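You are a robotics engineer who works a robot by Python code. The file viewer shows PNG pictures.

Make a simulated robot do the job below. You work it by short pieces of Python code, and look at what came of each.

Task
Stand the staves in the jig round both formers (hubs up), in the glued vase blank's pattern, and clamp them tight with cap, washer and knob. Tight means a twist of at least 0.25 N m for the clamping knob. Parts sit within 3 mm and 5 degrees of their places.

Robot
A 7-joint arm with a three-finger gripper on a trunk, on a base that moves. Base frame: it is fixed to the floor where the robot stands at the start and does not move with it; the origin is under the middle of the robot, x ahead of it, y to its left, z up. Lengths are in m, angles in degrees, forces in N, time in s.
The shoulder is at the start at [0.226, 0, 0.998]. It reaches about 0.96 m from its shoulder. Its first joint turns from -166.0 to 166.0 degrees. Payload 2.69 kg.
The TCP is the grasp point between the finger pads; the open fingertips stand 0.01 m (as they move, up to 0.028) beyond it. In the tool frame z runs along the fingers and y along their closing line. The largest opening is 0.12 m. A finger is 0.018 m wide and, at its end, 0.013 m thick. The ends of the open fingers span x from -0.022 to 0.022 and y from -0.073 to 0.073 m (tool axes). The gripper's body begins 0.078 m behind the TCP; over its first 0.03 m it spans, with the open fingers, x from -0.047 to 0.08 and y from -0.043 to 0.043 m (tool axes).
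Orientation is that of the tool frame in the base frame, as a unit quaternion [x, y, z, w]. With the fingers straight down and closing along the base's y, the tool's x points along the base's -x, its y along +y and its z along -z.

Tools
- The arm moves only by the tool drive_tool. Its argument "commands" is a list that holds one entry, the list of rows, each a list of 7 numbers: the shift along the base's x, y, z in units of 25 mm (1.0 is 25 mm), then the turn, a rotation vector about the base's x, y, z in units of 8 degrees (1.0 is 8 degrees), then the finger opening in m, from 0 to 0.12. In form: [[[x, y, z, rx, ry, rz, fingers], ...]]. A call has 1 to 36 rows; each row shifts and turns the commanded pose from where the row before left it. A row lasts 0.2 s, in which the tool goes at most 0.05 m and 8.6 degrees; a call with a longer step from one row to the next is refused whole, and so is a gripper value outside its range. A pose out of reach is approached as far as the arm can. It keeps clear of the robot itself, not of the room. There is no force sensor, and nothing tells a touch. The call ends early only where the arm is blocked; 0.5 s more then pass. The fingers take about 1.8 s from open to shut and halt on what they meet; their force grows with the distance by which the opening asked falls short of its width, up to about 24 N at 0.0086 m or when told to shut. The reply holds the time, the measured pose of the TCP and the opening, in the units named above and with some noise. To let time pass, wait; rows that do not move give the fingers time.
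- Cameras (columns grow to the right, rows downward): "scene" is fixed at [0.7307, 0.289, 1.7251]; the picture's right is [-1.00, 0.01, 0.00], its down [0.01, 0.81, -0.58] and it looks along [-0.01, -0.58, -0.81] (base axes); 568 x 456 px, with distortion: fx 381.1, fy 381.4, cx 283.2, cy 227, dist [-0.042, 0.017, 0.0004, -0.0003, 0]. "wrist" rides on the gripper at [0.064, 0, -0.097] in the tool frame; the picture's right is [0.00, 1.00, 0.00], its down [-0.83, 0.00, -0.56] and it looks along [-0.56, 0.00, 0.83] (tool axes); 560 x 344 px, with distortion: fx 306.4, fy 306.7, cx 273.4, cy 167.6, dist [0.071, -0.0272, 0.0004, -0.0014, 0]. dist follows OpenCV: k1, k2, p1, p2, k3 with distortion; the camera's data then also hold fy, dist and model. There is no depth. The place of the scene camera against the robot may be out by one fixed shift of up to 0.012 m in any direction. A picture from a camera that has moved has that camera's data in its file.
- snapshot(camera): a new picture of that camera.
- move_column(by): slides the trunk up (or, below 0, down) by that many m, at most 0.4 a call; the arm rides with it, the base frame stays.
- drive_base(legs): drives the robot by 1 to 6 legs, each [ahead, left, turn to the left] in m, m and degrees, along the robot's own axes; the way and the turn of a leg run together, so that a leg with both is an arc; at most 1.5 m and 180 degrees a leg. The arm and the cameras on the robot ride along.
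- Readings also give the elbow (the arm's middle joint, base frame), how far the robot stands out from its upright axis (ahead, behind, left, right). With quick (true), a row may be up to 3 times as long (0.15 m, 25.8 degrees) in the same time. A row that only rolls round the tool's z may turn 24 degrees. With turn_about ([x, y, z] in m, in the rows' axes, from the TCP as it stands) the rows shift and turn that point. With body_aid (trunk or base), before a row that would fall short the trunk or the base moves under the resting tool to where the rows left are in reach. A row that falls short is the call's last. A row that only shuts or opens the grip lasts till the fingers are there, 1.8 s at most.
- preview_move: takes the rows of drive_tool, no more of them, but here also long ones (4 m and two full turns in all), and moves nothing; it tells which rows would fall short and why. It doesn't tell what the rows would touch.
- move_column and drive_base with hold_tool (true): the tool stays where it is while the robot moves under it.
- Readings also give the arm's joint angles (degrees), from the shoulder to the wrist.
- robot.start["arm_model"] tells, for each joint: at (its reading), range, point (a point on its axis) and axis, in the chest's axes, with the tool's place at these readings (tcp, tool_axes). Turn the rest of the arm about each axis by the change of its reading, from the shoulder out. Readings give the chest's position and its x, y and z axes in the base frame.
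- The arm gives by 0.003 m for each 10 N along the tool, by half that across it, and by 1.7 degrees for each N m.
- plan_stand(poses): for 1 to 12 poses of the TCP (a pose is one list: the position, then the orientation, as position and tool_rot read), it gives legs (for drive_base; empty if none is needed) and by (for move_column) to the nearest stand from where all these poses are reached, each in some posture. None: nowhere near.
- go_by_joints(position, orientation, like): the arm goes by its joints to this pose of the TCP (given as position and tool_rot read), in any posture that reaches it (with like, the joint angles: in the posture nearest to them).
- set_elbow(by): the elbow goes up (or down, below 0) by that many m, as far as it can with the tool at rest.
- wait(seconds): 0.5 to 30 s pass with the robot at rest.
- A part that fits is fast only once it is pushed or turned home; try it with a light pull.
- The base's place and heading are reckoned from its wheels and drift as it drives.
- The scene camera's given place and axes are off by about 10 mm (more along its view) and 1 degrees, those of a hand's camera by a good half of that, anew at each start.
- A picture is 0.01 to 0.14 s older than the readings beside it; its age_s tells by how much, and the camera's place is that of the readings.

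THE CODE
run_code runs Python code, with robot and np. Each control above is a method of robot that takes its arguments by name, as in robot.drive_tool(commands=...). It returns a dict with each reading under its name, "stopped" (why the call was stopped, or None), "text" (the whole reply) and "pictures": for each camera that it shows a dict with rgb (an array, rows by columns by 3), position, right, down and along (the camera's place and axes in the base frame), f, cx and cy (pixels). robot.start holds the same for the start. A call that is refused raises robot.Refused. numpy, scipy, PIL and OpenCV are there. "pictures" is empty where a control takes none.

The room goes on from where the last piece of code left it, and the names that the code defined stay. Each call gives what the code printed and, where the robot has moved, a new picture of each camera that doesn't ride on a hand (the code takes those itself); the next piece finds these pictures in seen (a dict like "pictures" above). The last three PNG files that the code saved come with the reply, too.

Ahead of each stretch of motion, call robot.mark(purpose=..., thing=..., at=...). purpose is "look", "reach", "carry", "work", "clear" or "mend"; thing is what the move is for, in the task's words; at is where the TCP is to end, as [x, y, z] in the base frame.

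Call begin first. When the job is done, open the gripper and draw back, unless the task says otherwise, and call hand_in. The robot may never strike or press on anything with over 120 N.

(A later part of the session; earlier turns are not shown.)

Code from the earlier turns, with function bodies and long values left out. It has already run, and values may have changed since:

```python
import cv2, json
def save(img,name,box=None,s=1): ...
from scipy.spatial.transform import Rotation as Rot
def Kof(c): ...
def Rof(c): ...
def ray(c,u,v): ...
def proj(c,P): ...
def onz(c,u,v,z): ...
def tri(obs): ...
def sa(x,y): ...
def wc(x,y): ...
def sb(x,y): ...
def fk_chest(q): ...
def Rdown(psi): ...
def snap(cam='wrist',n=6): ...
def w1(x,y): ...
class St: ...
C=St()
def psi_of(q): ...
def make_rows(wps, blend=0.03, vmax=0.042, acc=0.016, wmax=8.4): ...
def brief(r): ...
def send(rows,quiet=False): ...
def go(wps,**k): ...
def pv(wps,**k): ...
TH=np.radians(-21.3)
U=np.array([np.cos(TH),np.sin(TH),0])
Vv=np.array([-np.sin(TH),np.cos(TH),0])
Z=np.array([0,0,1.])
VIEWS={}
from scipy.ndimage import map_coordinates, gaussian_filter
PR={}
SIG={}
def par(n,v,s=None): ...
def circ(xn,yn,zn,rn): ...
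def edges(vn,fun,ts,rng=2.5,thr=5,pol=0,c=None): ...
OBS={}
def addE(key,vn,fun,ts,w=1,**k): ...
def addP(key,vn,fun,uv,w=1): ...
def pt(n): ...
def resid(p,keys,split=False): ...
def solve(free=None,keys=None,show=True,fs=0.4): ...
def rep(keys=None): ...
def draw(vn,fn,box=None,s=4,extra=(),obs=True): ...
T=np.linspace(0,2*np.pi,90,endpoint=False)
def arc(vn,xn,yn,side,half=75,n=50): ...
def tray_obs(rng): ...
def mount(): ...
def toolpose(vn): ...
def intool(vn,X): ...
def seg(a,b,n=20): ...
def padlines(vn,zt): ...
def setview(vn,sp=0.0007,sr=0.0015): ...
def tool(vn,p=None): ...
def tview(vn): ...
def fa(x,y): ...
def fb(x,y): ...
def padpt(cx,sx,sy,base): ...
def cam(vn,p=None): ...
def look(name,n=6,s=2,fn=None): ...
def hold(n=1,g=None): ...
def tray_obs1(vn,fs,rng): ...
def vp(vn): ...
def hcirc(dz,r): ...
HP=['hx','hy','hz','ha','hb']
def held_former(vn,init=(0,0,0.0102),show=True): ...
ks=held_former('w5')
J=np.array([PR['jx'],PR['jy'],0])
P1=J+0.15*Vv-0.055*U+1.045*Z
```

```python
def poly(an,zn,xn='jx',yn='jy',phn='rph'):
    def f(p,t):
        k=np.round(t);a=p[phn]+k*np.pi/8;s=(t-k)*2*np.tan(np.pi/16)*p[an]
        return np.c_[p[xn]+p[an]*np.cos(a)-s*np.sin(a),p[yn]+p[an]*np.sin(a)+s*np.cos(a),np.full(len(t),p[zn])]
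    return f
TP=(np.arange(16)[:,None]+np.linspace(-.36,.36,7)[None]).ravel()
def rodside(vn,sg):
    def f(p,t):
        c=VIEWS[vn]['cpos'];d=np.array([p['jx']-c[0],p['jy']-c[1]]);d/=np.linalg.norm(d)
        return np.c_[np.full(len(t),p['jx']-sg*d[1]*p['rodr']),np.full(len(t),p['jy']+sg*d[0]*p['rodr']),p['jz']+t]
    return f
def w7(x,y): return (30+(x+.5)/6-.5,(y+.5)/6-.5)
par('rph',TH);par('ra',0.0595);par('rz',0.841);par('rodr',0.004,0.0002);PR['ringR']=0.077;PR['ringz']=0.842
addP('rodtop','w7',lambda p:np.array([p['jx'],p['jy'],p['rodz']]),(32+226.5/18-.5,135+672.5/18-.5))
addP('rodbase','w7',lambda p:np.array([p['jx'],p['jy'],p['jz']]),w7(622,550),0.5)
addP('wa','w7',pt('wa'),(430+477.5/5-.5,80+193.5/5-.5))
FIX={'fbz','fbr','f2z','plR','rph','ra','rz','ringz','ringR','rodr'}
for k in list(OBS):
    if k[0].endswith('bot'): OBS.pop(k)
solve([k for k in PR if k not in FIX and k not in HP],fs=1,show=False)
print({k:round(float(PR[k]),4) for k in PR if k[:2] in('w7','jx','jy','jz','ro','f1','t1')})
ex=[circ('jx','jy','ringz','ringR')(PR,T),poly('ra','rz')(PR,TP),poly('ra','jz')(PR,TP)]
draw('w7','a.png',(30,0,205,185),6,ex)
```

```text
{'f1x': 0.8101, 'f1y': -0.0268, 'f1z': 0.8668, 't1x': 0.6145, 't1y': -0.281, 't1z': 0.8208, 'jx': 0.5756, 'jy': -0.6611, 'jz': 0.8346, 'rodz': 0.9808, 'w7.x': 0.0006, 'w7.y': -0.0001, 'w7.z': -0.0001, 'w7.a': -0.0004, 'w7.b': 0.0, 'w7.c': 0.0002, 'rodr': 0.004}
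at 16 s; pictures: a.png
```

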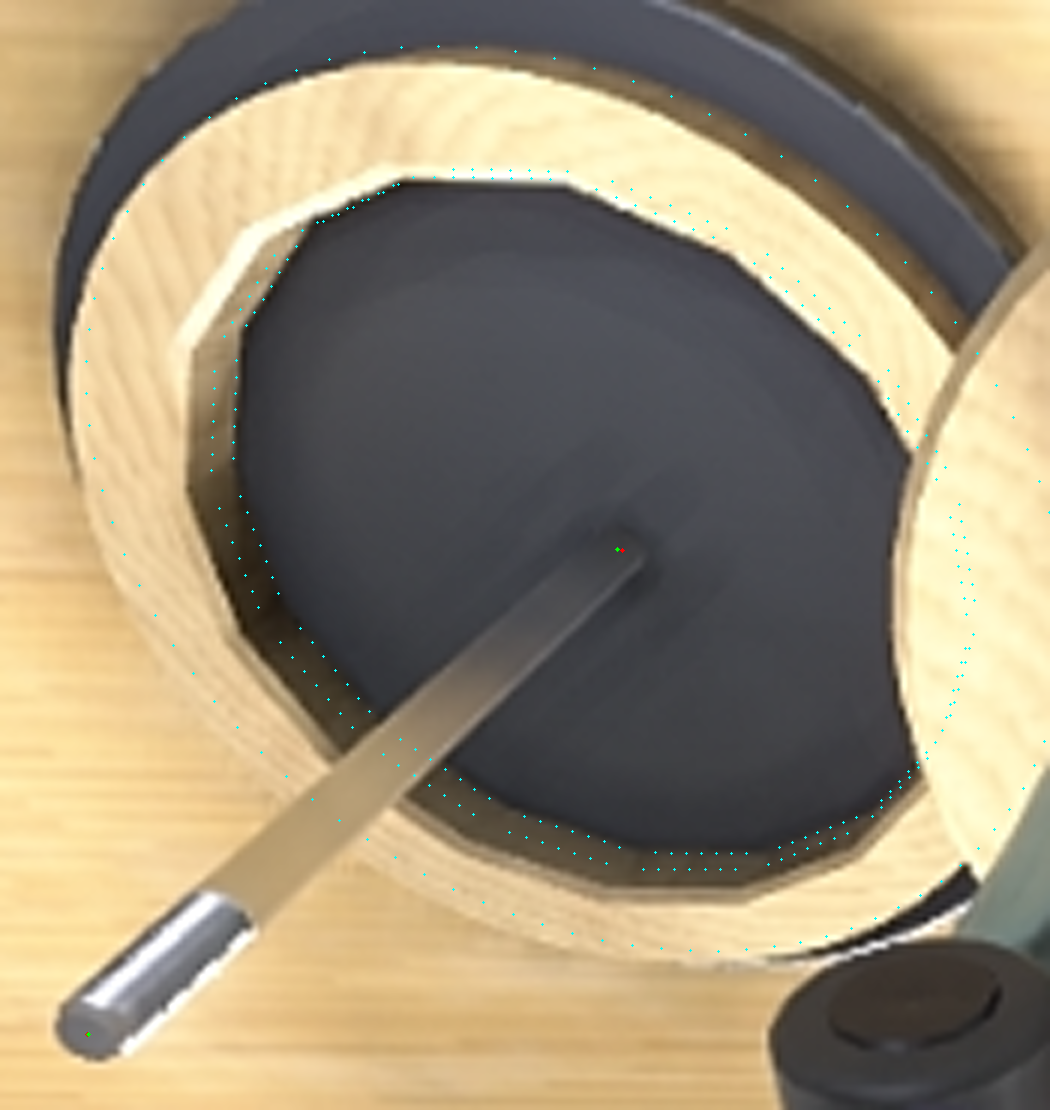

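```python
def mkmask(polys,circles=()):
    m=np.zeros((344,560),np.uint8)
    for P_ in polys: cv2.fillPoly(m,[np.round(np.array(P_)/2).astype(np.int32)],1)
    for x,y,r in circles: cv2.circle(m,(int(x/2),int(y/2)),int(r/2),1,-1)
    return cv2.dilate(m,np.ones((5,5),np.uint8))>0
M_former=mkmask([[(415,210),(480,210),(470,410),(425,445),(340,650),(185,650),(315,365),(320,320),(385,305)],[(605,150),(675,150),(730,240),(782,260),(782,300),(945,595),(1120,640),(1120,688),(0,688),(0,650),(700,650),(650,490),(605,400)]],[(544,197,188)])
M_open=mkmask([[(235,245),(262,325),(125,490),(100,490),(165,645),(220,660),(230,645),(860,645),(940,590),(930,545),(808,372),(835,270),(865,183),(940,180),(1120,300),(1120,688),(0,688),(0,385),(160,255)]])
VIEWS['w7']['mask']=M_former;VIEWS['w1']['mask']=M_open
def addE(key,vn,fun,ts,w=1,**k):
    t,e,n=edges(vn,fun,np.array(ts,float),**k)
    m=VIEWS[vn].get('mask')
    if m is not None and len(t):
        ok=~m[np.clip(e[:,1].round().astype(int),0,m.shape[0]-1),np.clip(e[:,0].round().astype(int),0,m.shape[1]-1)];t,e,n=t[ok],e[ok],n[ok]
    OBS[(key,vn)]=('e',fun,t,e,n,w)
PR['rz']=0.8475;PR['ringz']=0.849;PR['ringR']=0.0765
def facing(vn,ts,sgn,thr=0.0,ap='ra'):
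    # faces whose inner wall is seen (sgn=+1) or hidden (sgn=-1)
    c=cam(vn)['position'];a=PR['rph']+np.round(ts)*np.pi/8
    d=PR[ap]-((c[0]-PR['jx'])*np.cos(a)+(c[1]-PR['jy'])*np.sin(a))
    return ts[sgn*d>thr]
def jig_obs(vn,rng,rod=True,floor=True):
    VIEWS[vn]['cpos']=cam(vn)['position']
    addE('Jbore',vn,poly('ra','rz'),facing(vn,TP,-1,-0.01),rng=rng,thr=12)
    addE('Jbore2',vn,poly('ra','rz'),facing(vn,TP,1,0.06),rng=min(rng,1.0),thr=8,w=0.7)
    if floor: addE('Jfloor',vn,poly('ra','jz'),facing(vn,TP,1,0.06),rng=min(rng,1.5),thr=3,w=0.4)
    addE('Jout',vn,circ('jx','jy','ringz','ringR'),np.linspace(0,2*np.pi,160,endpoint=False),rng=rng,thr=14)
    if rod:
        for sg in(1,-1): addE('Jrod%d'%sg,vn,rodside(vn,sg),np.linspace(0.06,0.143,30),rng=min(rng,2),thr=5,w=0.7)
FIX={'fbz','fbr','f2z','plR'}|set(HP)
for rng in(2.5,1.5,1.2):
    for v in('w1','w7'): jig_obs(v,rng)
    OBS.pop(('Jrod1','w1'));OBS.pop(('Jrod-1','w1'))
    sd=solve([k for k in PR if k not in FIX],fs=rng/3,show=False)
def show(pref): print(' '.join('%s=%.4f(%.1f)'%(k,PR[k],sd.get(k,0)*1000) for k in PR if k.startswith(pref)))
show(('j','r','c','w7','w1','f1'));rep([k for k in OBS if k[1] in('w1','w7')])
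draw('w7','a.png',(30,0,205,185),6);draw('w1','b.png',(65,55,230,225),6)
```

```text
crx=0.0095(1.2) ctx=-0.0002(0.4) cry=0.0034(1.4) cty=0.0013(0.2) crz=-0.0060(1.3) ctz=-0.0039(0.8) f1x=0.8099(0.6) f1y=-0.0269(0.6) f1z=0.8670(1.2) cpx=0.7734(0.6) cpy=-0.1517(0.5) cpz=0.8656(1.2) chr=0.0170(0.1) cdr=0.0718(0.3) cdz=0.8459(1.2) w1.x=-0.0004(0.6) w1.y=0.0001(0.6) w1.z=-0.0001(0.6) w1.a=0.0002(1.3) w1.b=-0.0003(1.3) w1.c=-0.0002(1.4) jx=0.5759(1.1) jy=-0.6623(2.0) jz=0.8308(3.3) rodz=0.9796(2.0) ringz=0.8463(3.2) ringR=0.0762(0.7) w7.x=0.0006(0.6) w7.y=-0.0000(0.5) w7.z=-0.0000(0.6) w7.a=-0.0001(1.2) w7.b=0.0004(1.1) w7.c=0.0000(1.4) rph=-0.3929(8.9) ra=0.0606(0.6) rz=0.8444(3.2) rodr=0.0040(0.1)
('t1', 'w1') 2 [ 0.04 -0.03] | ('t2', 'w1') 2 [-0.01 -0.02] | ('rodtop', 'w1') 2 [-0.11 -0.34] | ('rodbase', 'w1') 2 [ 0.3  -1.47] | ('rodtop', 'w7') 2 [0.13 0.22] | ('rodbase', 'w7') 2 [-0.1  -0.28] | ('wa', 'w7') 2 [-0.03  0.09] | ('Jbore', 'w1') 49 med -0.06 mad 0.06 | ('Jbore2', 'w1') 23 med -0.00 mad 0.09 | ('Jfloor', 'w1') 29 med -0.01 mad 0.04 | ('Jout', 'w1') 117 med -0.05 mad 0.07 | ('Jbore', 'w7') 31 med -0.05 mad 0.07 | ('Jbore2', 'w7') 53 med 0.01 mad 0.01 | ('Jfloor', 'w7') 51 med -0.01 mad 0.05 | ('Jout', 'w7') 90 med -0.04 mad 0.08 | ('Jrod1', 'w7') 25 med 0.04 mad 0.15 | ('Jrod-1', 'w7') 30 med -0.01 mad 0.09 |
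at 16 s; pictures: a.png, b.png
```

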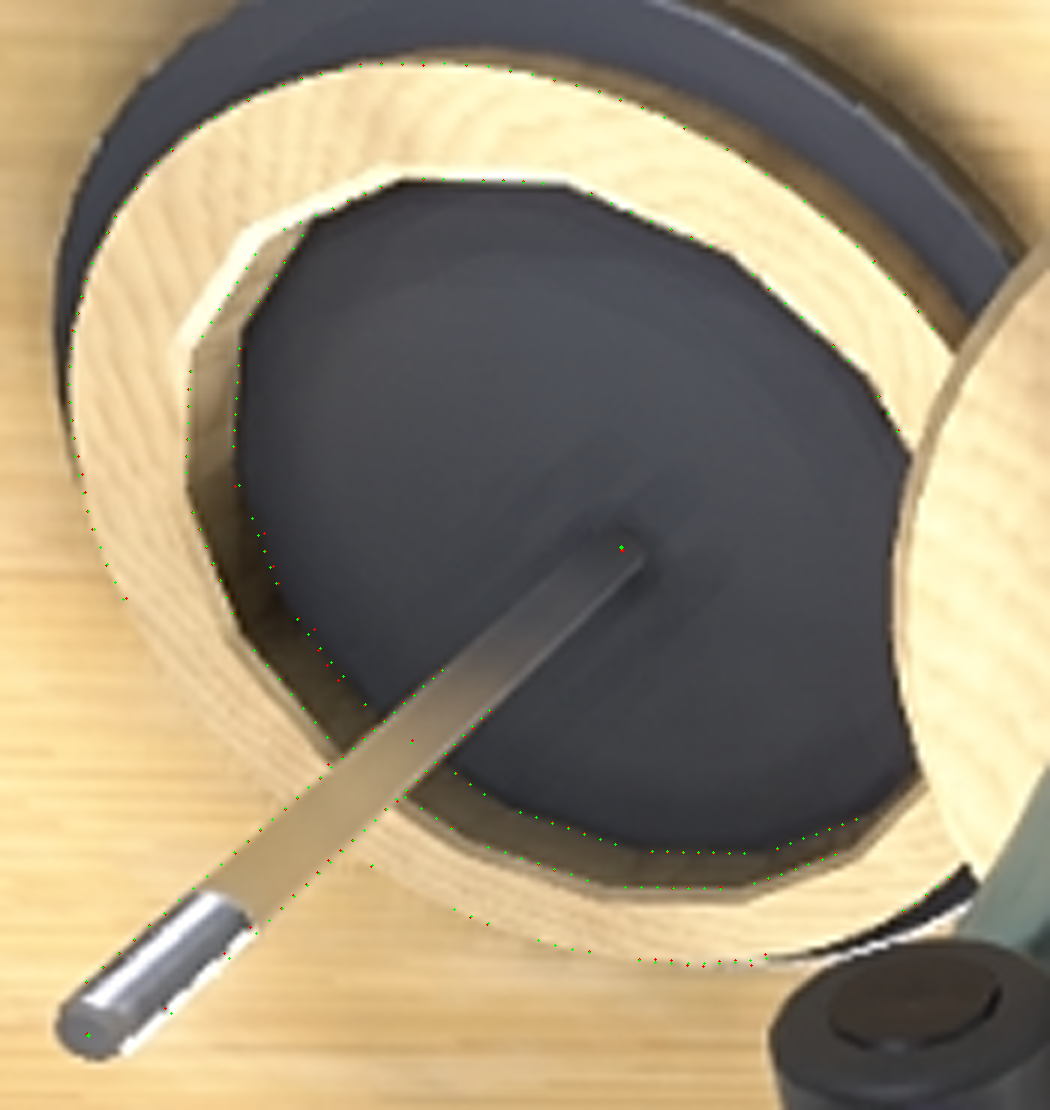

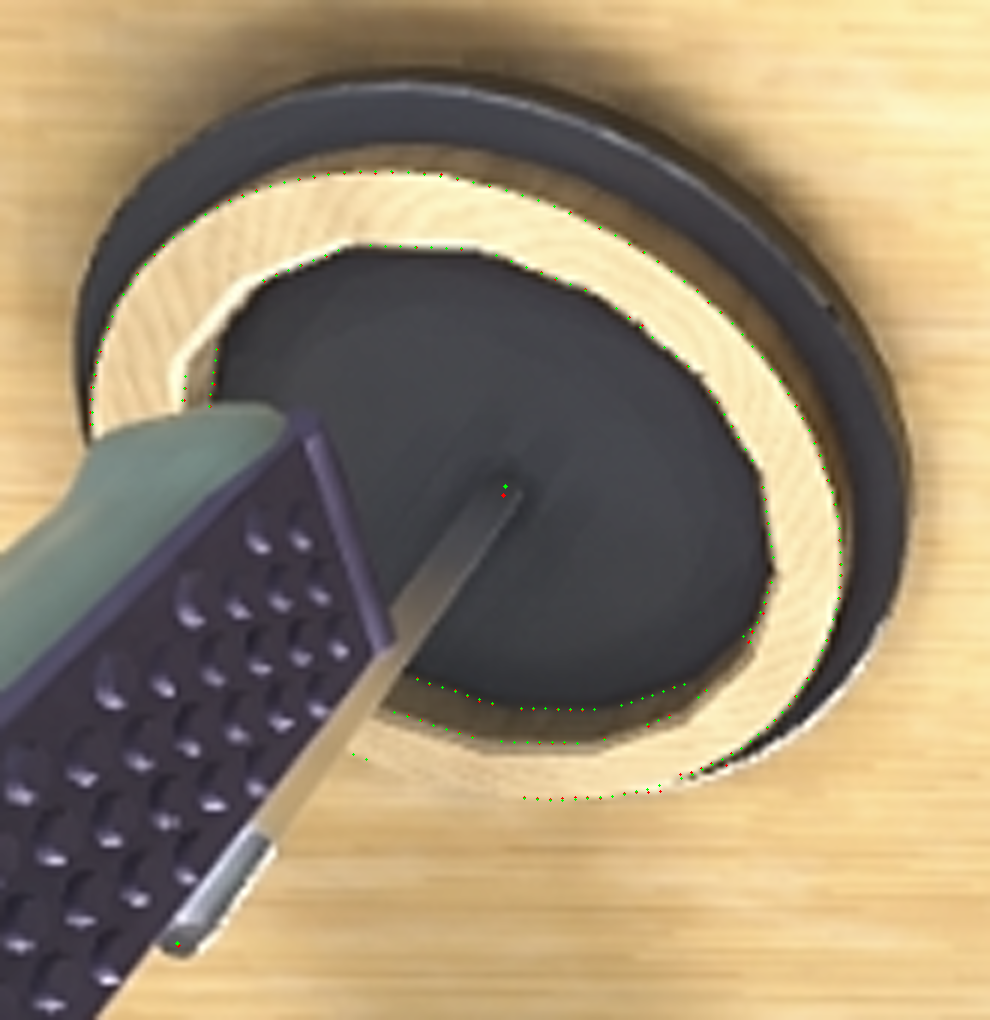

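```python
J=np.array([PR['jx'],PR['jy'],0])
go([(J+0.062*Vv-0.012*U+1.042*Z,-21.3,None,0.02)])
c=look('w8',fn='a.png');c['mask']=M_former
def locate(vn,obsf,rngs=(4,2,1.3),showit=True):
    for rng in rngs:
        obsf(vn,rng);ks=[k for k in OBS if k[1]==vn];solve(vp(vn),ks,show=showit and rng==rngs[-1],fs=rng/3)
    if showit: rep(ks)
save(c['rgb'],'b.png',(135,85,190,135),18)
print(proj(cam('w8'),[PR['jx'],PR['jy'],PR['rodz']]))
```

```text
6 rows t 17.6 P [0.5881, -0.6018, 1.043] psi -21.2 w 0.0291 q [-0.5, 115.9, 72.9, 88.9, 63.2, 105.8, 83.9] chest z 0.9984 stopped None err mm [ 0.8 -1.6  1. ]
[[165.5817 114.041 ]]
at 18 s; pictures: scene, a.png, b.png
```

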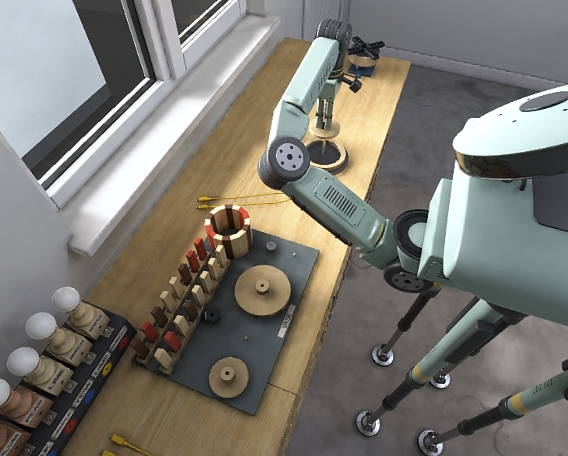

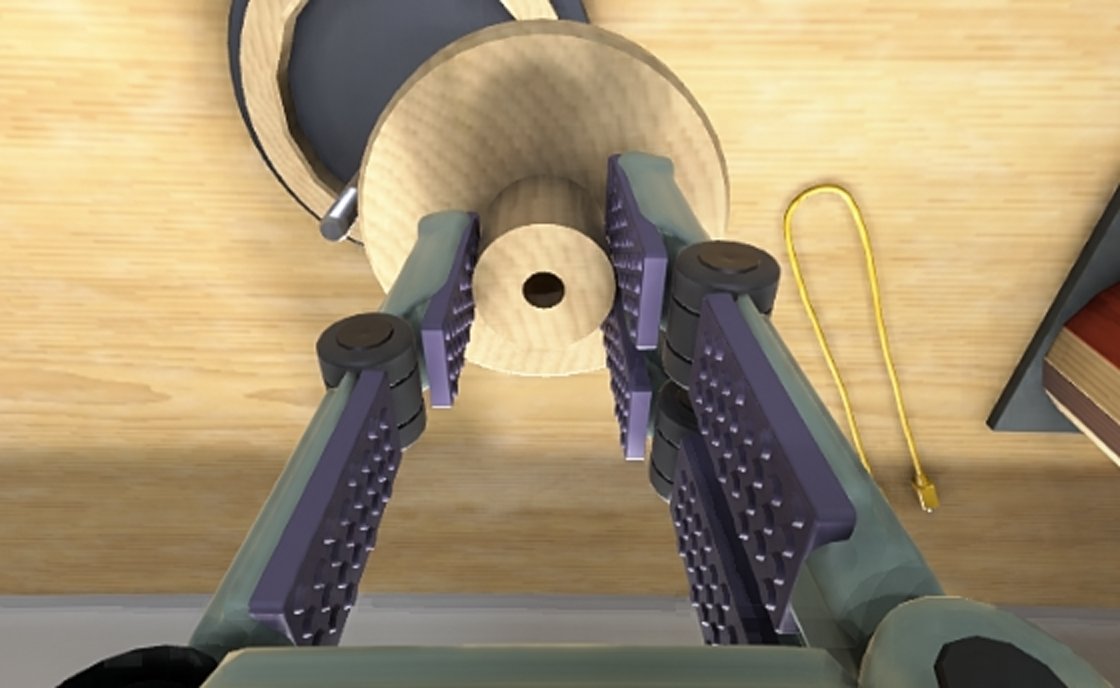

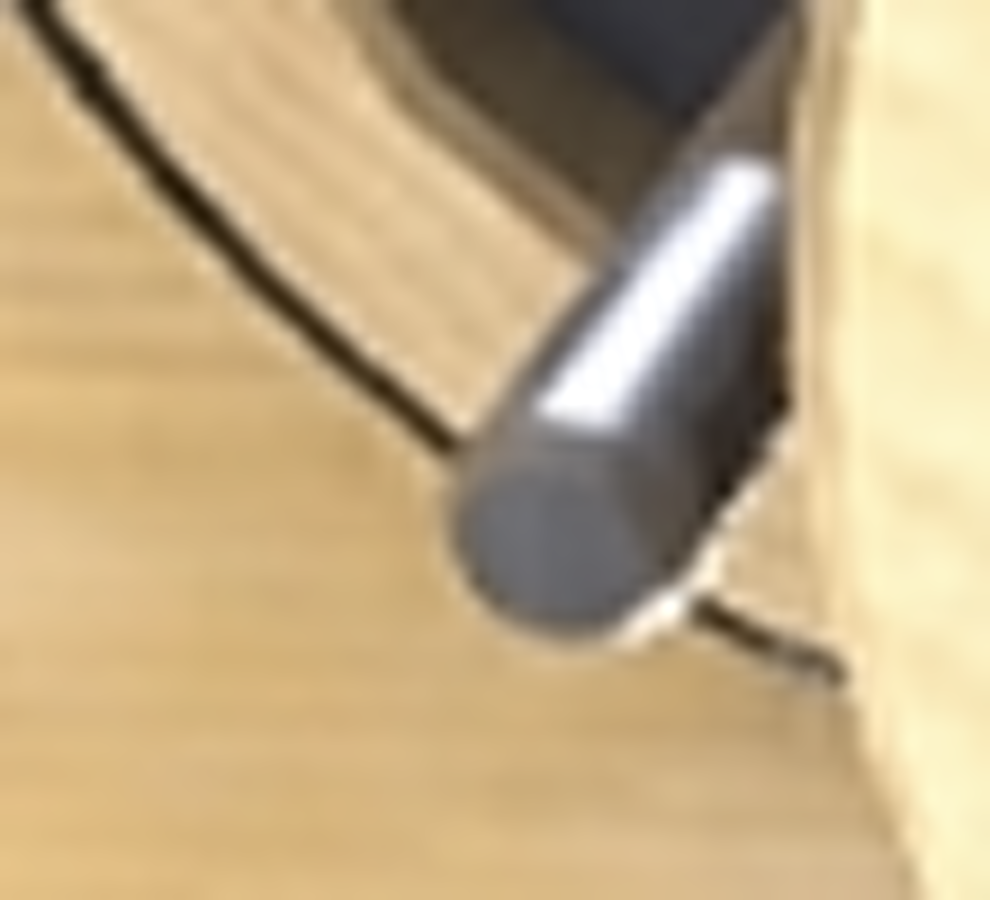

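```python
addP('rodtop','w8',lambda p:np.array([p['jx'],p['jy'],p['rodz']]),(135+556.5/18-.5,85+540.5/18-.5),1.5)
addP('t2','w8',pt('t2'),wc(988,428),0.7)
locate('w8',jig_obs)
def gsolve(fs=0.4):
    global sd
    sd=solve([k for k in PR if k not in FIX],fs=fs,show=False)
gsolve();jig_obs('w8',1.2);gsolve();show(('j','r','cr','ct','w7','w8','t'))
draw('w8','b.png',(105,0,305,135),5)
ks=held_former('w8')
for k in ks: OBS.pop(k)
def aim_round(vn,dz):
    P,R=tool(vn);B=P+R@(np.array([PR['hx'],PR['hy'],PR['hz']])+Rot.from_rotvec([PR['ha'],PR['hb'],0]).apply([0,0,dz]))
    return np.array([PR['jx'],PR['jy'],PR['rodz']])-B
d=aim_round('w8',0.04);print('to go',d,'tool-cmd',tool('w8')[0]-C.P,(Rot.from_matrix(tool('w8')[1])*Rdown(C.psi).inv()).as_rotvec(degrees=True))
```

```text
w8.x=-0.0003(0.2) w8.y=0.0004(0.3) w8.z=-0.0001(0.5) w8.a=0.0008(1.0) w8.b=0.0015(1.0) w8.c=-0.0005(1.3)
('rodtop', 'w8') 2 [-0.24  0.64] | ('t2', 'w8') 2 [-0.17  0.12] | ('Jbore', 'w8') 0  | ('Jbore2', 'w8') 25 med -0.01 mad 0.07 | ('Jfloor', 'w8') 25 med -0.08 mad 0.11 | ('Jout', 'w8') 37 med 0.03 mad 0.09 | ('Jrod1', 'w8') 3 med 0.35 mad 0.35 | ('Jrod-1', 'w8') 7 med 0.01 mad 0.08 | 
crx=0.0087(1.1) ctx=-0.0003(0.4) cry=0.0033(1.3) cty=0.0013(0.2) crz=-0.0059(1.3) ctz=-0.0040(0.8) t1x=0.6144(1.1) t1y=-0.2817(0.9) t1z=0.8210(2.1) t2x=0.9144(2.7) t2y=-0.4021(0.9) t2z=0.8200(2.2) jx=0.5763(0.8) jy=-0.6631(1.2) jz=0.8294(2.3) rodz=0.9786(1.6) ringz=0.8450(2.2) ringR=0.0765(0.5) w7.x=0.0007(0.4) w7.y=-0.0002(0.4) w7.z=-0.0002(0.5) w7.a=-0.0003(1.2) w7.b=-0.0001(1.0) w7.c=0.0002(1.3) rph=-0.3911(8.2) ra=0.0608(0.4) rz=0.8431(2.2) rodr=0.0039(0.1) w8.x=-0.0001(0.5) w8.y=0.0001(0.6) w8.z=0.0001(0.6) w8.a=0.0005(1.2) w8.b=0.0011(1.1) w8.c=-0.0001(1.5)
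hx=-0.0004(0.1) hy=0.0002(0.0) hz=0.0101(0.1) ha=0.0025(2.2) hb=-0.0030(1.6)
('Hhole', 'w8T') 30 med -0.03 mad 0.06 | ('Hhub', 'w8T') 47 med 0.09 mad 0.09 | ('Hdisc', 'w8T') 14 med -0.09 mad 0.09 | ('Hdisc2', 'w8T') 17 med -0.04 mad 0.07 | 
to go [-0.0119 -0.0615 -0.0143] tool-cmd [ 0.0006 -0.0014  0.001 ] [0.0771 0.1745 0.0812]
at 18 s; pictures: b.png
```

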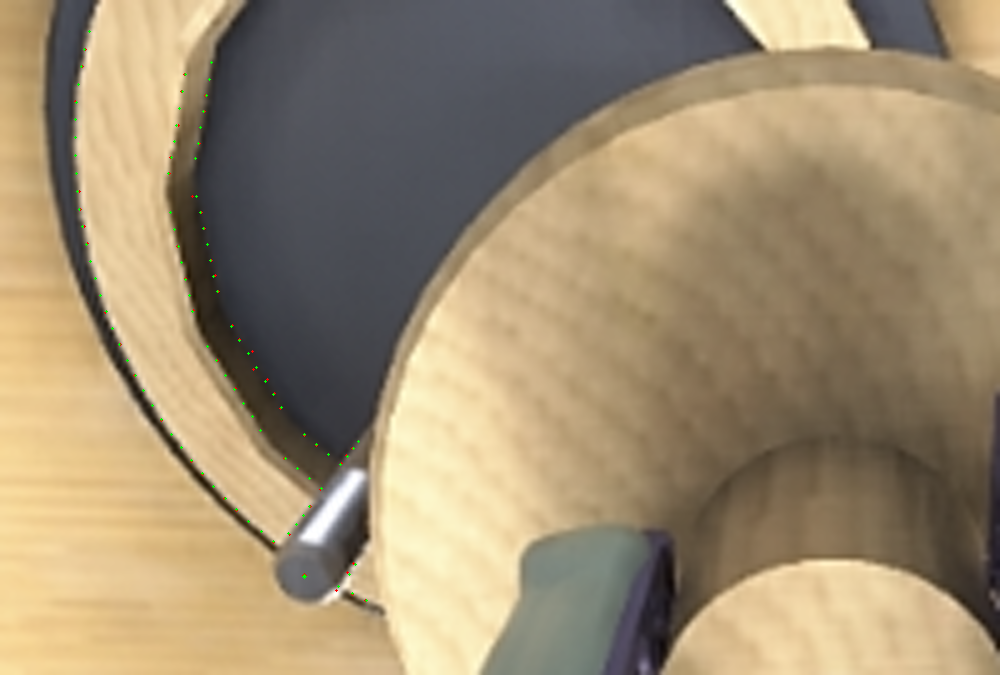

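```python
tgt=tool('w8')[0]+d+[0,0,0.006]
go([(tgt+[0,0.0005,0],None,None,0.016)])
c=look('w9',fn='a.png');c['mask']=M_former
def jig_top(vn,rng): jig_obs(vn,rng,rod=False)
locate('w9',jig_top)
d=aim_round('w9',0.04);print('to go',d,'tool-cmd',tool('w9')[0]-C.P)
draw('w9','b.png',(150,0,400,120),4)
```

```text
5 rows t 19.1 P [0.5742, -0.6631, 1.0341] psi -21.2 w 0.0291 q [10.5, 115.3, 78.5, 76.7, 66.9, 105.9, 87.0] chest z 0.9984 stopped None err mm [-1.8 -0.5 -0.6]
w9.x=0.0006(0.4) w9.y=-0.0011(0.3) w9.z=-0.0003(0.4) w9.a=-0.0010(1.4) w9.b=-0.0005(1.4) w9.c=-0.0000(1.5)
('Jbore', 'w9') 0  | ('Jbore2', 'w9') 0  | ('Jfloor', 'w9') 0  | ('Jout', 'w9') 26 med 0.04 mad 0.17 | 
to go [ 0.001   0.001  -0.0052] tool-cmd [-0.0011 -0.0015 -0.0008]
at 19 s; pictures: scene, a.png, b.png
```

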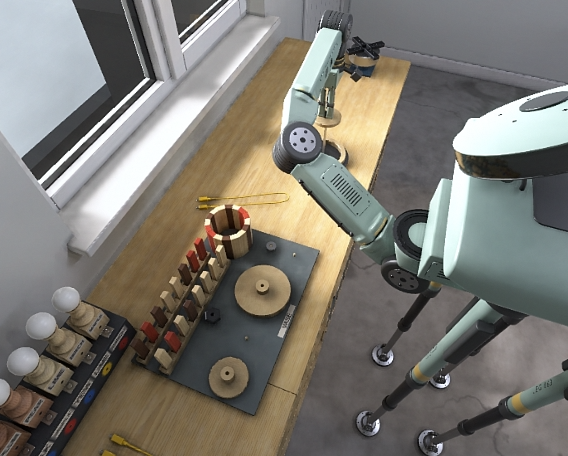

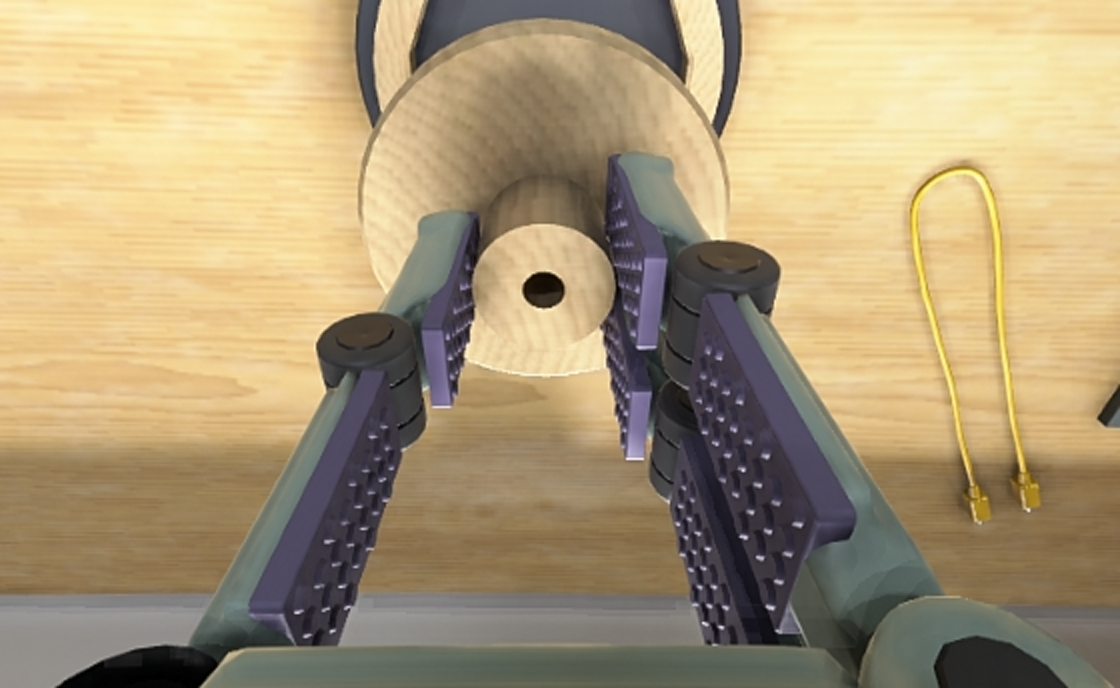

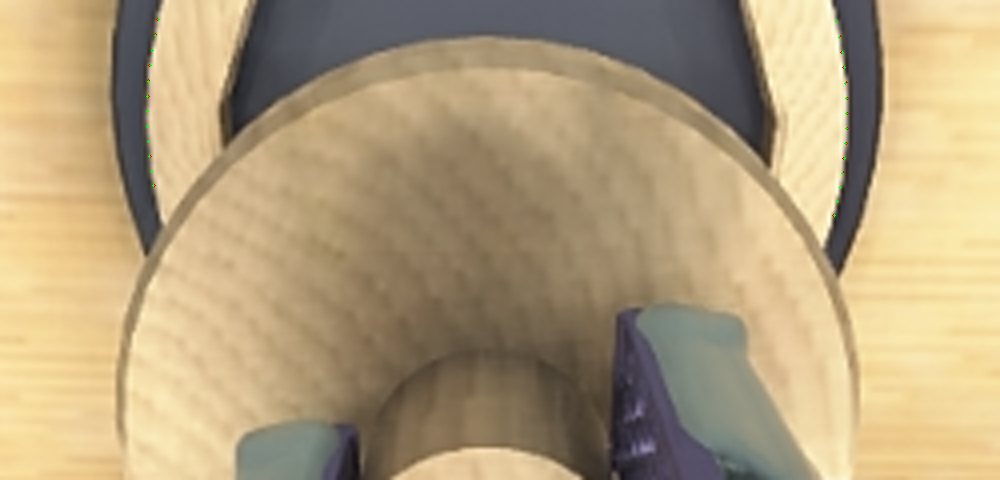

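```python
par('zb',0.818,0.004)
def benchmask(X):
    u=X[...,0]*U[0]+X[...,1]*U[1];v=X[...,0]*Vv[0]+X[...,1]*Vv[1]
    return (u>0.60)&(u<1.12)&(v<-0.075)
def occl(vn,tops=0.86):
    c=cam(vn);m=VIEWS[vn]['mask'].astype(np.uint8).copy()
    def hull(X):
        q=(X-c['position'])@Rof(c).T;X=X[q[:,2]>0.03]
        if len(X)<3: return
        cc=dict(c,dist=np.zeros(5));q=(X-c['position'])@Rof(c).T
        uv=np.where((np.hypot(q[:,0],q[:,1])/q[:,2]<1.3)[:,None],proj(c,X),proj(cc,X)+(proj(cc,X)-[c['cx'],c['cy']])*0.04)
        cv2.fillConvexPoly(m,cv2.convexHull(np.clip(uv,-5000,5000).astype(np.int32)),1)
    def cyl(x,y,r,z0,z1): return np.vstack([np.c_[x+r*np.cos(T),y+r*np.sin(T),np.full(len(T),z)] for z in(z0,z1)])
    hull(cyl(PR['jx'],PR['jy'],0.094,0.818,0.85));hull(cyl(PR['jx'],PR['jy'],0.064,0.818,tops));hull(cyl(PR['jx'],PR['jy'],0.008,0.82,0.985));hull(cyl(0.87,-0.315,0.07,0.82,0.94))
    return m>0
GX,GY=np.meshgrid(np.arange(0.35,1.0,0.001),np.arange(-1.05,-0.3,0.001))
def ortho(vn,tops=0.86):
    c=cam(vn);X=np.stack([GX,GY,np.full(GX.shape,PR['zb'])],-1);q=(X.reshape(-1,3)-c['position'])@Rof(c).T
    uv=proj(c,X.reshape(-1,3)).reshape(*GX.shape,2).astype(np.float32)
    ok=((q[:,2]>0.05)&(np.hypot(q[:,0],q[:,1])<1.25*q[:,2])).reshape(GX.shape)&(uv[...,0]>2)&(uv[...,0]<557)&(uv[...,1]>2)&(uv[...,1]<341)&benchmask(X)
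    uv[~ok]=0
    g=np.log(VIEWS[vn]['fl'][...,1:].mean(2)+10).astype(np.float32);o=cv2.remap(g,uv[...,0],uv[...,1],cv2.INTER_CUBIC)
    ok&=cv2.remap(occl(vn,tops).astype(np.uint8),uv[...,0],uv[...,1],cv2.INTER_NEAREST)==0
    w=ok.astype(np.float32);o=gaussian_filter(o*w,1.0)/(gaussian_filter(w,1.0)+1e-6)-gaussian_filter(o*w,4)/(gaussian_filter(w,4)+1e-6)
    return o.astype(np.float32),cv2.erode(ok.astype(np.uint8),np.ones((5,5),np.uint8))>0,c
def rays(c,uv):
    n=cv2.undistortPointsIter(np.array(uv,float).reshape(-1,1,2),Kof(c),np.array(c['dist'],float),None,None,(3,40,1e-9))[:,0]
    return np.c_[n,np.ones(len(n))]
PAIRS={}
ORT={}
def match(va,vb,h=14,step=20,sr=4,tops=0.86,fresh=True):
    if va not in ORT: ORT[va]=ortho(va,tops)
    if fresh or vb not in ORT: ORT[vb]=ortho(vb,tops)
    A,ma,ca=ORT[va];B,mb,cb=ORT[vb];pa=[];pb=[];Ws=[]
    for i in range(h+sr+1,A.shape[0]-h-sr-1,step):
        for j in range(h+sr+1,A.shape[1]-h-sr-1,step):
            if not(ma[i,j] and mb[i,j]) or not ma[i-h:i+h+1,j-h:j+h+1].all() or not mb[i-h-1:i+h+2,j-h-1:j+h+2].all(): continue
            a=A[i-h:i+h+1,j-h:j+h+1];cc=cv2.matchTemplate(B[i-h-sr:i+h+sr+1,j-h-sr:j+h+sr+1],a,cv2.TM_CCOEFF_NORMED)
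            _,mx,_,loc=cv2.minMaxLoc(cc)
            if mx<0.7: continue
            s=np.array(loc,float)-sr;gy,gx=np.gradient(a/a.std());G=np.c_[gx.ravel(),gy.ravel()];H=G.T@G;an=(a-a.mean())/a.std()
            for it in range(8):
                b=cv2.getRectSubPix(B,(2*h+1,2*h+1),(j+s[0],i+s[1]));b=(b-b.mean())/b.std();e=(an-b).ravel();s=s+np.linalg.solve(H,G.T@e)
            if np.abs(s).max()>sr+.5: continue
            cov=np.linalg.inv(H)*max(e.var(),0.03)*25+np.eye(2)*0.15**2
            Ws.append(np.linalg.cholesky(np.linalg.inv(cov)).T*1000*0.5)
            pa.append([GX[i,j],GY[i,j],PR['zb']]);pb.append([GX[i,j]+s[0]*.001,GY[i,j]+s[1]*.001,PR['zb']])
    if len(pa)<2: OBS.pop(('tex'+va,vb),None);return 0
    pa=np.array(pa);pb=np.array(pb);pa[:,2]=ORT[va][2].get('zb',PR['zb']);pb[:,2]=ORT[vb][2].get('zb',PR['zb'])
    OBS[('tex'+va,vb)]=('t',va,rays(ca,proj(ca,pa)),rays(cb,proj(cb,pb)),np.array(Ws));return len(pa)
_ortho=ortho
def ortho(vn,tops=0.86):
    o,m,c=_ortho(vn,tops);c['zb']=PR['zb'];return o,m,c
def resid(p,keys,split=False):
    cs={};out=[]
    for k in keys:
        o=OBS[k];vn=k[1]
        if vn not in cs: cs[vn]=cam(vn,p)
        if o[0]=='e': out.append(((proj(cs[vn],o[1](p,o[2]))-o[3])*o[4]).sum(1)*o[5] if len(o[2]) else np.zeros(0))
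        elif o[0]=='t':
            if o[1] not in cs: cs[o[1]]=cam(o[1],p)
            def gp(c,n): d=n@Rof(c);return (c['position']+d*((p['zb']-c['position'][2])/d[:,2])[:,None])[:,:2]
            out.append(np.einsum('nij,nj->ni',o[4],gp(cs[o[1]],o[2])-gp(cs[vn],o[3])).ravel())
        else: out.append((proj(cs[vn],o[1](p))[0]-o[2])*o[3])
    return out if split else np.concatenate(out)
_draw=draw
def draw(vn,*a,**k):
    tx={kk:OBS.pop(kk) for kk in list(OBS) if OBS[kk][0]=='t'}
    try: _draw(vn,*a,**k)
    finally: OBS.update(tx)
VIEWS['w0']['mask']=M_open
for a,b in(('w1','w7'),('w7','w8'),('w8','w9'),('w7','w9'),('w1','w8'),('w1','w9'),('w1','w0')): print(a,b,match(a,b))
gsolve(1.0);gsolve();show(('j','r','cr','ct','w7','w8','w9','zb','f1'));rep([k for k in OBS if OBS[k][0]=='t'])
d=aim_round('w9',0.04);print('to go',d,'tool-cmd',tool('w9')[0]-C.P)
save(np.clip(np.hstack([ORT[v][0]*ORT[v][1] for v in('w7','w9')])*3000+128,0,255).astype(np.uint8),'b.png')
```

```text
w1 w7 87
w7 w8 50
w8 w9 103
w7 w9 8
w1 w8 75
w1 w9 80
w1 w0 155
crx=0.0075(0.8) ctx=-0.0002(0.4) cry=0.0046(1.0) cty=0.0015(0.2) crz=-0.0063(1.1) ctz=-0.0043(0.7) f1x=0.8099(0.6) f1y=-0.0271(0.6) f1z=0.8667(1.0) jx=0.5750(0.6) jy=-0.6617(0.6) jz=0.8318(1.1) rodz=0.9799(1.0) ringz=0.8473(1.1) ringR=0.0760(0.2) w7.x=0.0003(0.3) w7.y=-0.0001(0.3) w7.z=-0.0004(0.3) w7.a=-0.0004(0.6) w7.b=-0.0010(0.7) w7.c=-0.0003(0.7) rph=-0.3915(8.2) ra=0.0604(0.1) rz=0.8454(1.1) rodr=0.0039(0.1) w8.x=-0.0006(0.4) w8.y=0.0005(0.4) w8.z=-0.0006(0.3) w8.a=0.0006(0.6) w8.b=0.0008(0.7) w8.c=-0.0001(0.7) w9.x=0.0009(0.4) w9.y=-0.0001(0.5) w9.z=0.0002(0.3) w9.a=-0.0008(0.6) w9.b=0.0011(0.7) w9.c=-0.0006(0.7) zb=0.8173(1.1)
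('texw1', 'w7') 174 med 0.01 mad 0.18 | ('texw7', 'w8') 100 med 0.02 mad 0.16 | ('texw8', 'w9') 206 med 0.00 mad 0.13 | ('texw7', 'w9') 16 med 0.04 mad 0.10 | ('texw1', 'w8') 150 med -0.02 mad 0.25 | ('texw1', 'w9') 160 med 0.00 mad 0.22 | ('texw1', 'w0') 310 med -0.01 mad 0.29 | 
to go [-0.0005  0.0014 -0.0044] tool-cmd [-0.0008 -0.0005 -0.0002]
at 19 s; pictures: b.png
```

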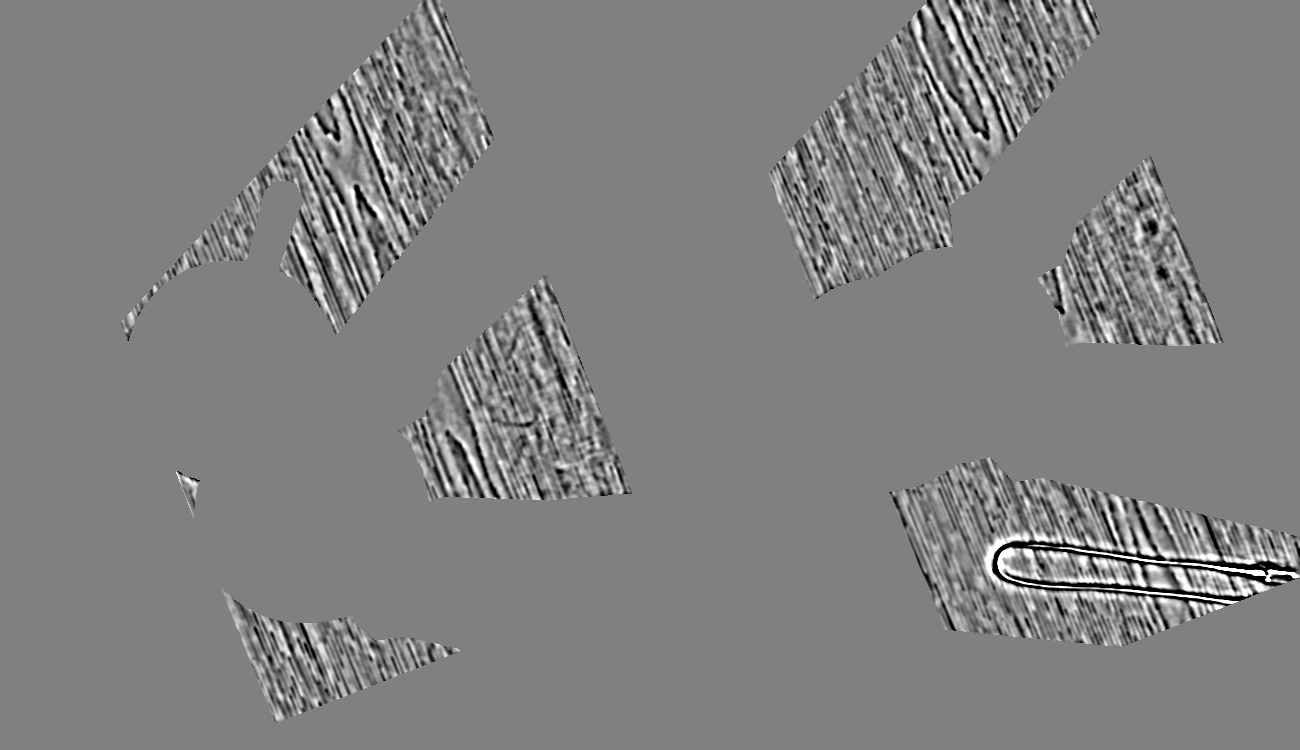

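```python
VIEWS['w9T']['mask']=None
ks=held_former('w9')
for k in ks: OBS.pop(k)
d=aim_round('w9',0.04);print('to go',d)
H0={k:PR[k] for k in HP}
go([(C.P+[d[0],d[1],d[2]+0.002],None,None,0.002),(C.P+[d[0],d[1],d[2]-0.005],None,None,0.002)],blend=0)
c=look('w10',fn='a.png');c['mask']=M_former
def locj(vn,refs,obsf=jig_top,tops=0.86,verbose=True):
    for it,rng in enumerate((3,1.3)):
        if obsf: obsf(vn,rng)
        n=[match(a,vn,tops=tops,fresh=(i==0)) for i,a in enumerate(refs)]
        ks=[k for k in OBS if k[1]==vn];solve(vp(vn),ks,show=verbose and it==1,fs=1.0 if it==0 else 0.4)
    if verbose: rep(ks)
locj('w10',['w9','w8','w1'])
ks=held_former('w10')
for k in ks: OBS.pop(k)
print('to go',aim_round('w10',0.04),'tool-cmd',tool('w10')[0]-C.P)
```

```text
hx=-0.0003(0.1) hy=0.0003(0.0) hz=0.0101(0.1) ha=0.0025(2.4) hb=-0.0026(1.6)
('Hhole', 'w9T') 30 med -0.04 mad 0.07 | ('Hhub', 'w9T') 46 med 0.08 mad 0.08 | ('Hdisc', 'w9T') 14 med -0.11 mad 0.17 | ('Hdisc2', 'w9T') 15 med -0.10 mad 0.17 | 
to go [-0.0005  0.0013 -0.0045]
5 rows t 20.2 P [0.5761, -0.6603, 1.031] psi -21.3 w 0.0291 q [9.9, 115.0, 78.4, 77.9, 67.3, 105.3, 86.5] chest z 0.9987 stopped None err mm [0.6 1.  5.8]
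w10.x=-0.0003(0.0) w10.y=-0.0007(0.0) w10.z=-0.0002(0.0) w10.a=-0.0018(0.1) w10.b=0.0009(0.2) w10.c=0.0017(0.1)
('Jbore', 'w10') 0  | ('Jbore2', 'w10') 1 med 0.18 mad 0.18 | ('Jfloor', 'w10') 1 med 0.12 mad 0.12 | ('Jout', 'w10') 26 med -0.07 mad 0.07 | ('texw9', 'w10') 390 med -0.01 mad 0.14 | ('texw8', 'w10') 210 med 0.01 mad 0.14 | ('texw1', 'w10') 170 med 0.03 mad 0.27 | 
hx=-0.0003(0.1) hy=0.0003(0.0) hz=0.0100(0.1) ha=0.0021(2.4) hb=-0.0022(1.6)
('Hhole', 'w10T') 30 med -0.03 mad 0.07 | ('Hhub', 'w10T') 50 med 0.09 mad 0.09 | ('Hdisc', 'w10T') 14 med -0.18 mad 0.18 | ('Hdisc2', 'w10T') 17 med -0.08 mad 0.14 | 
to go [-0.0015 -0.0007 -0.001 ] tool-cmd [0.0005 0.0005 0.0057]
at 20 s; pictures: scene, a.png
```

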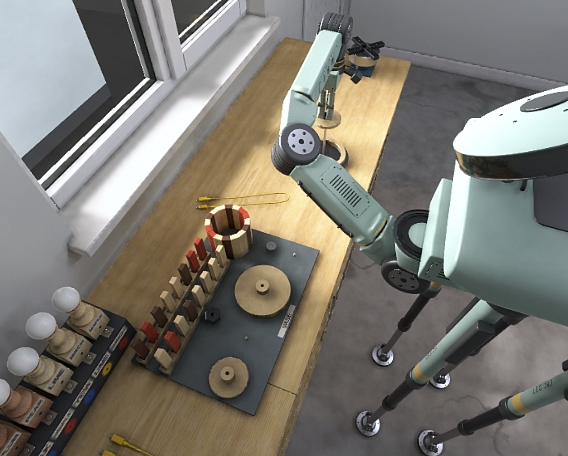

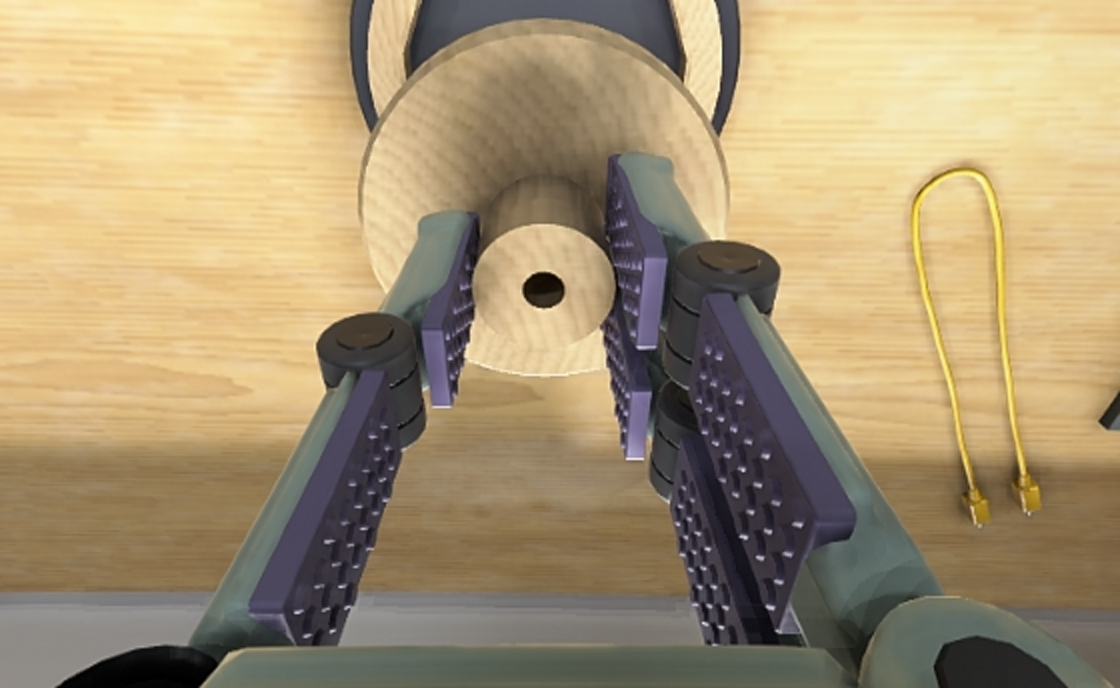

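```python
robot.mark(purpose='mend',thing='first former',at=[0.5742,-0.662,1.028])
go([(C.P+[-0.0005,-0.0002,0.0042],None,None,0.003),(C.P+[-0.0019,-0.0009,0.0042],None,None,0.001)],blend=0)
c=look('w11');c['mask']=M_former
locj('w11',['w9','w8','w1'],verbose=False)
print('to go',aim_round('w11',0.04),'tool-cmd',tool('w11')[0]-C.P)
```

```text
3 rows t 21.2 P [0.5731, -0.6619, 1.029] psi -21.1 w 0.0291 q [10.2, 114.9, 78.6, 77.8, 67.1, 105.3, 86.4] chest z 0.9983 stopped None err mm [-0.5  0.3 -0.4]
to go [0.0007 0.0002 0.0014] tool-cmd [ 0.0004  0.0001 -0.0009]
at 21 s; pictures: scene
```

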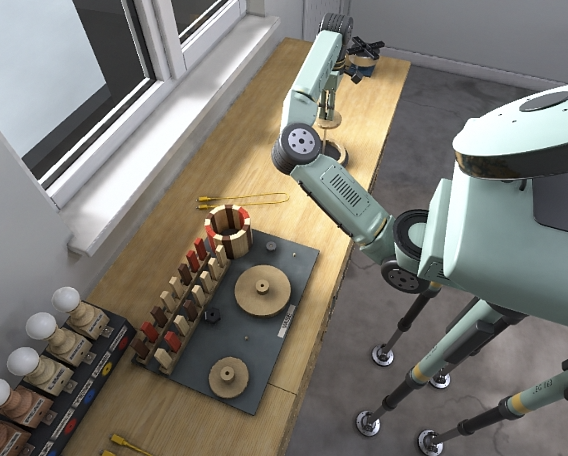

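```python
robot.mark(purpose='carry',thing='first former',at=[0.5742,-0.662,0.907])
r=go([(C.P+[0.0005,0.0001,-0.008],None,None,0.004)],blend=0)
if r['position'][2]-C.P[2]<0.0025:
    r=go([([C.P[0],C.P[1],0.907],None,None,0.012)])
c=look('w12',fn='a.png');c['mask']=M_former
```

```text
3 rows t 22.1 P [0.5747, -0.6621, 1.0205] psi -21.2 w 0.0291 q [9.8, 114.2, 78.8, 78.8, 67.4, 104.6, 86.2] chest z 0.9984 stopped None err mm [ 0.6 -0.  -0.9]
10 rows t 24.6 P [0.5751, -0.6602, 0.9059] psi -21.2 w 0.0291 q [6.9, 105.9, 84.9, 89.4, 73.9, 95.0, 82.3] chest z 0.9984 stopped None err mm [ 1.   1.9 -1.1]
at 25 s; pictures: scene, a.png
```

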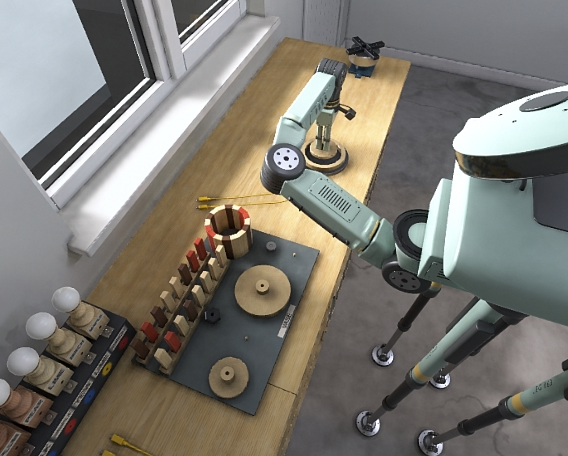

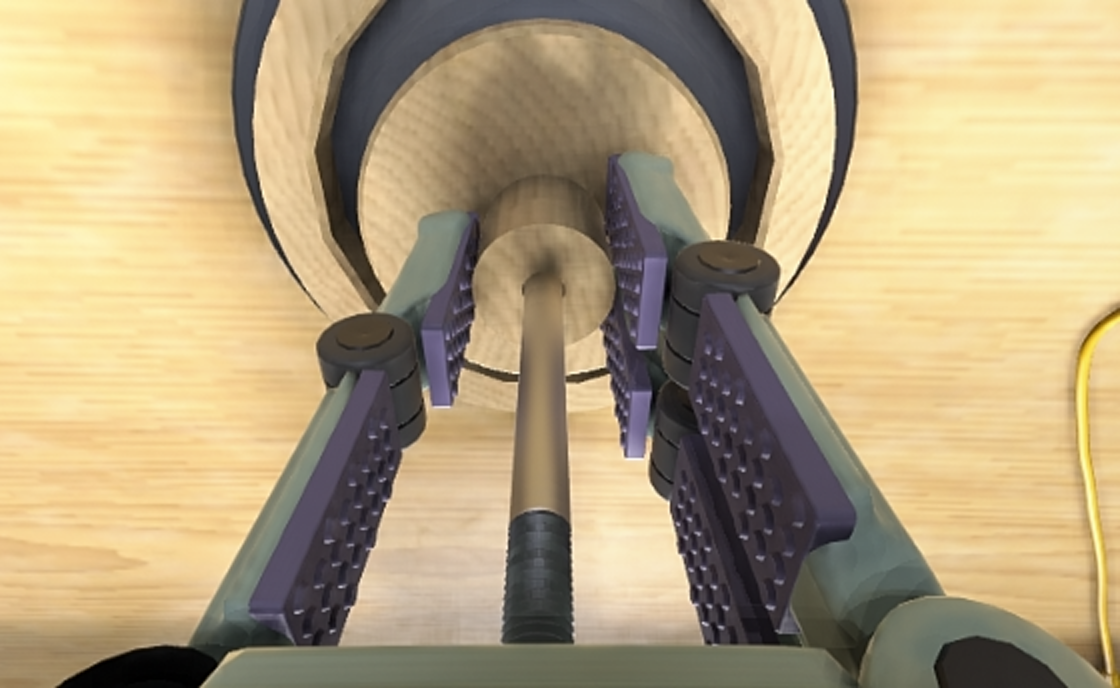

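```python
robot.mark(purpose='clear',thing='first former',at=[0.574,-0.662,1.03])
send(hold(1,0.045))
c=look('w13',fn='a.png')
F2=np.array([PR['f2x'],PR['f2y'],0])
robot.mark(purpose='reach',thing='second former',at=[F2[0],F2[1],0.878])
pv([([C.P[0],C.P[1],1.045],None,0.06),([0.76,-0.16,1.03],0,0.10),(F2+[0,0,0.965],12,0.10)])
```

```text
1 rows t 25.3 P [0.5753, -0.6602, 0.9063] psi -21.2 w 0.0451 q [6.9, 106.0, 84.9, 89.4, 73.9, 95.0, 82.4] chest z 0.9984 stopped None err mm [ 1.2  1.9 -0.7]
26
every row is in reach
at 25 s; pictures: scene, a.png
```

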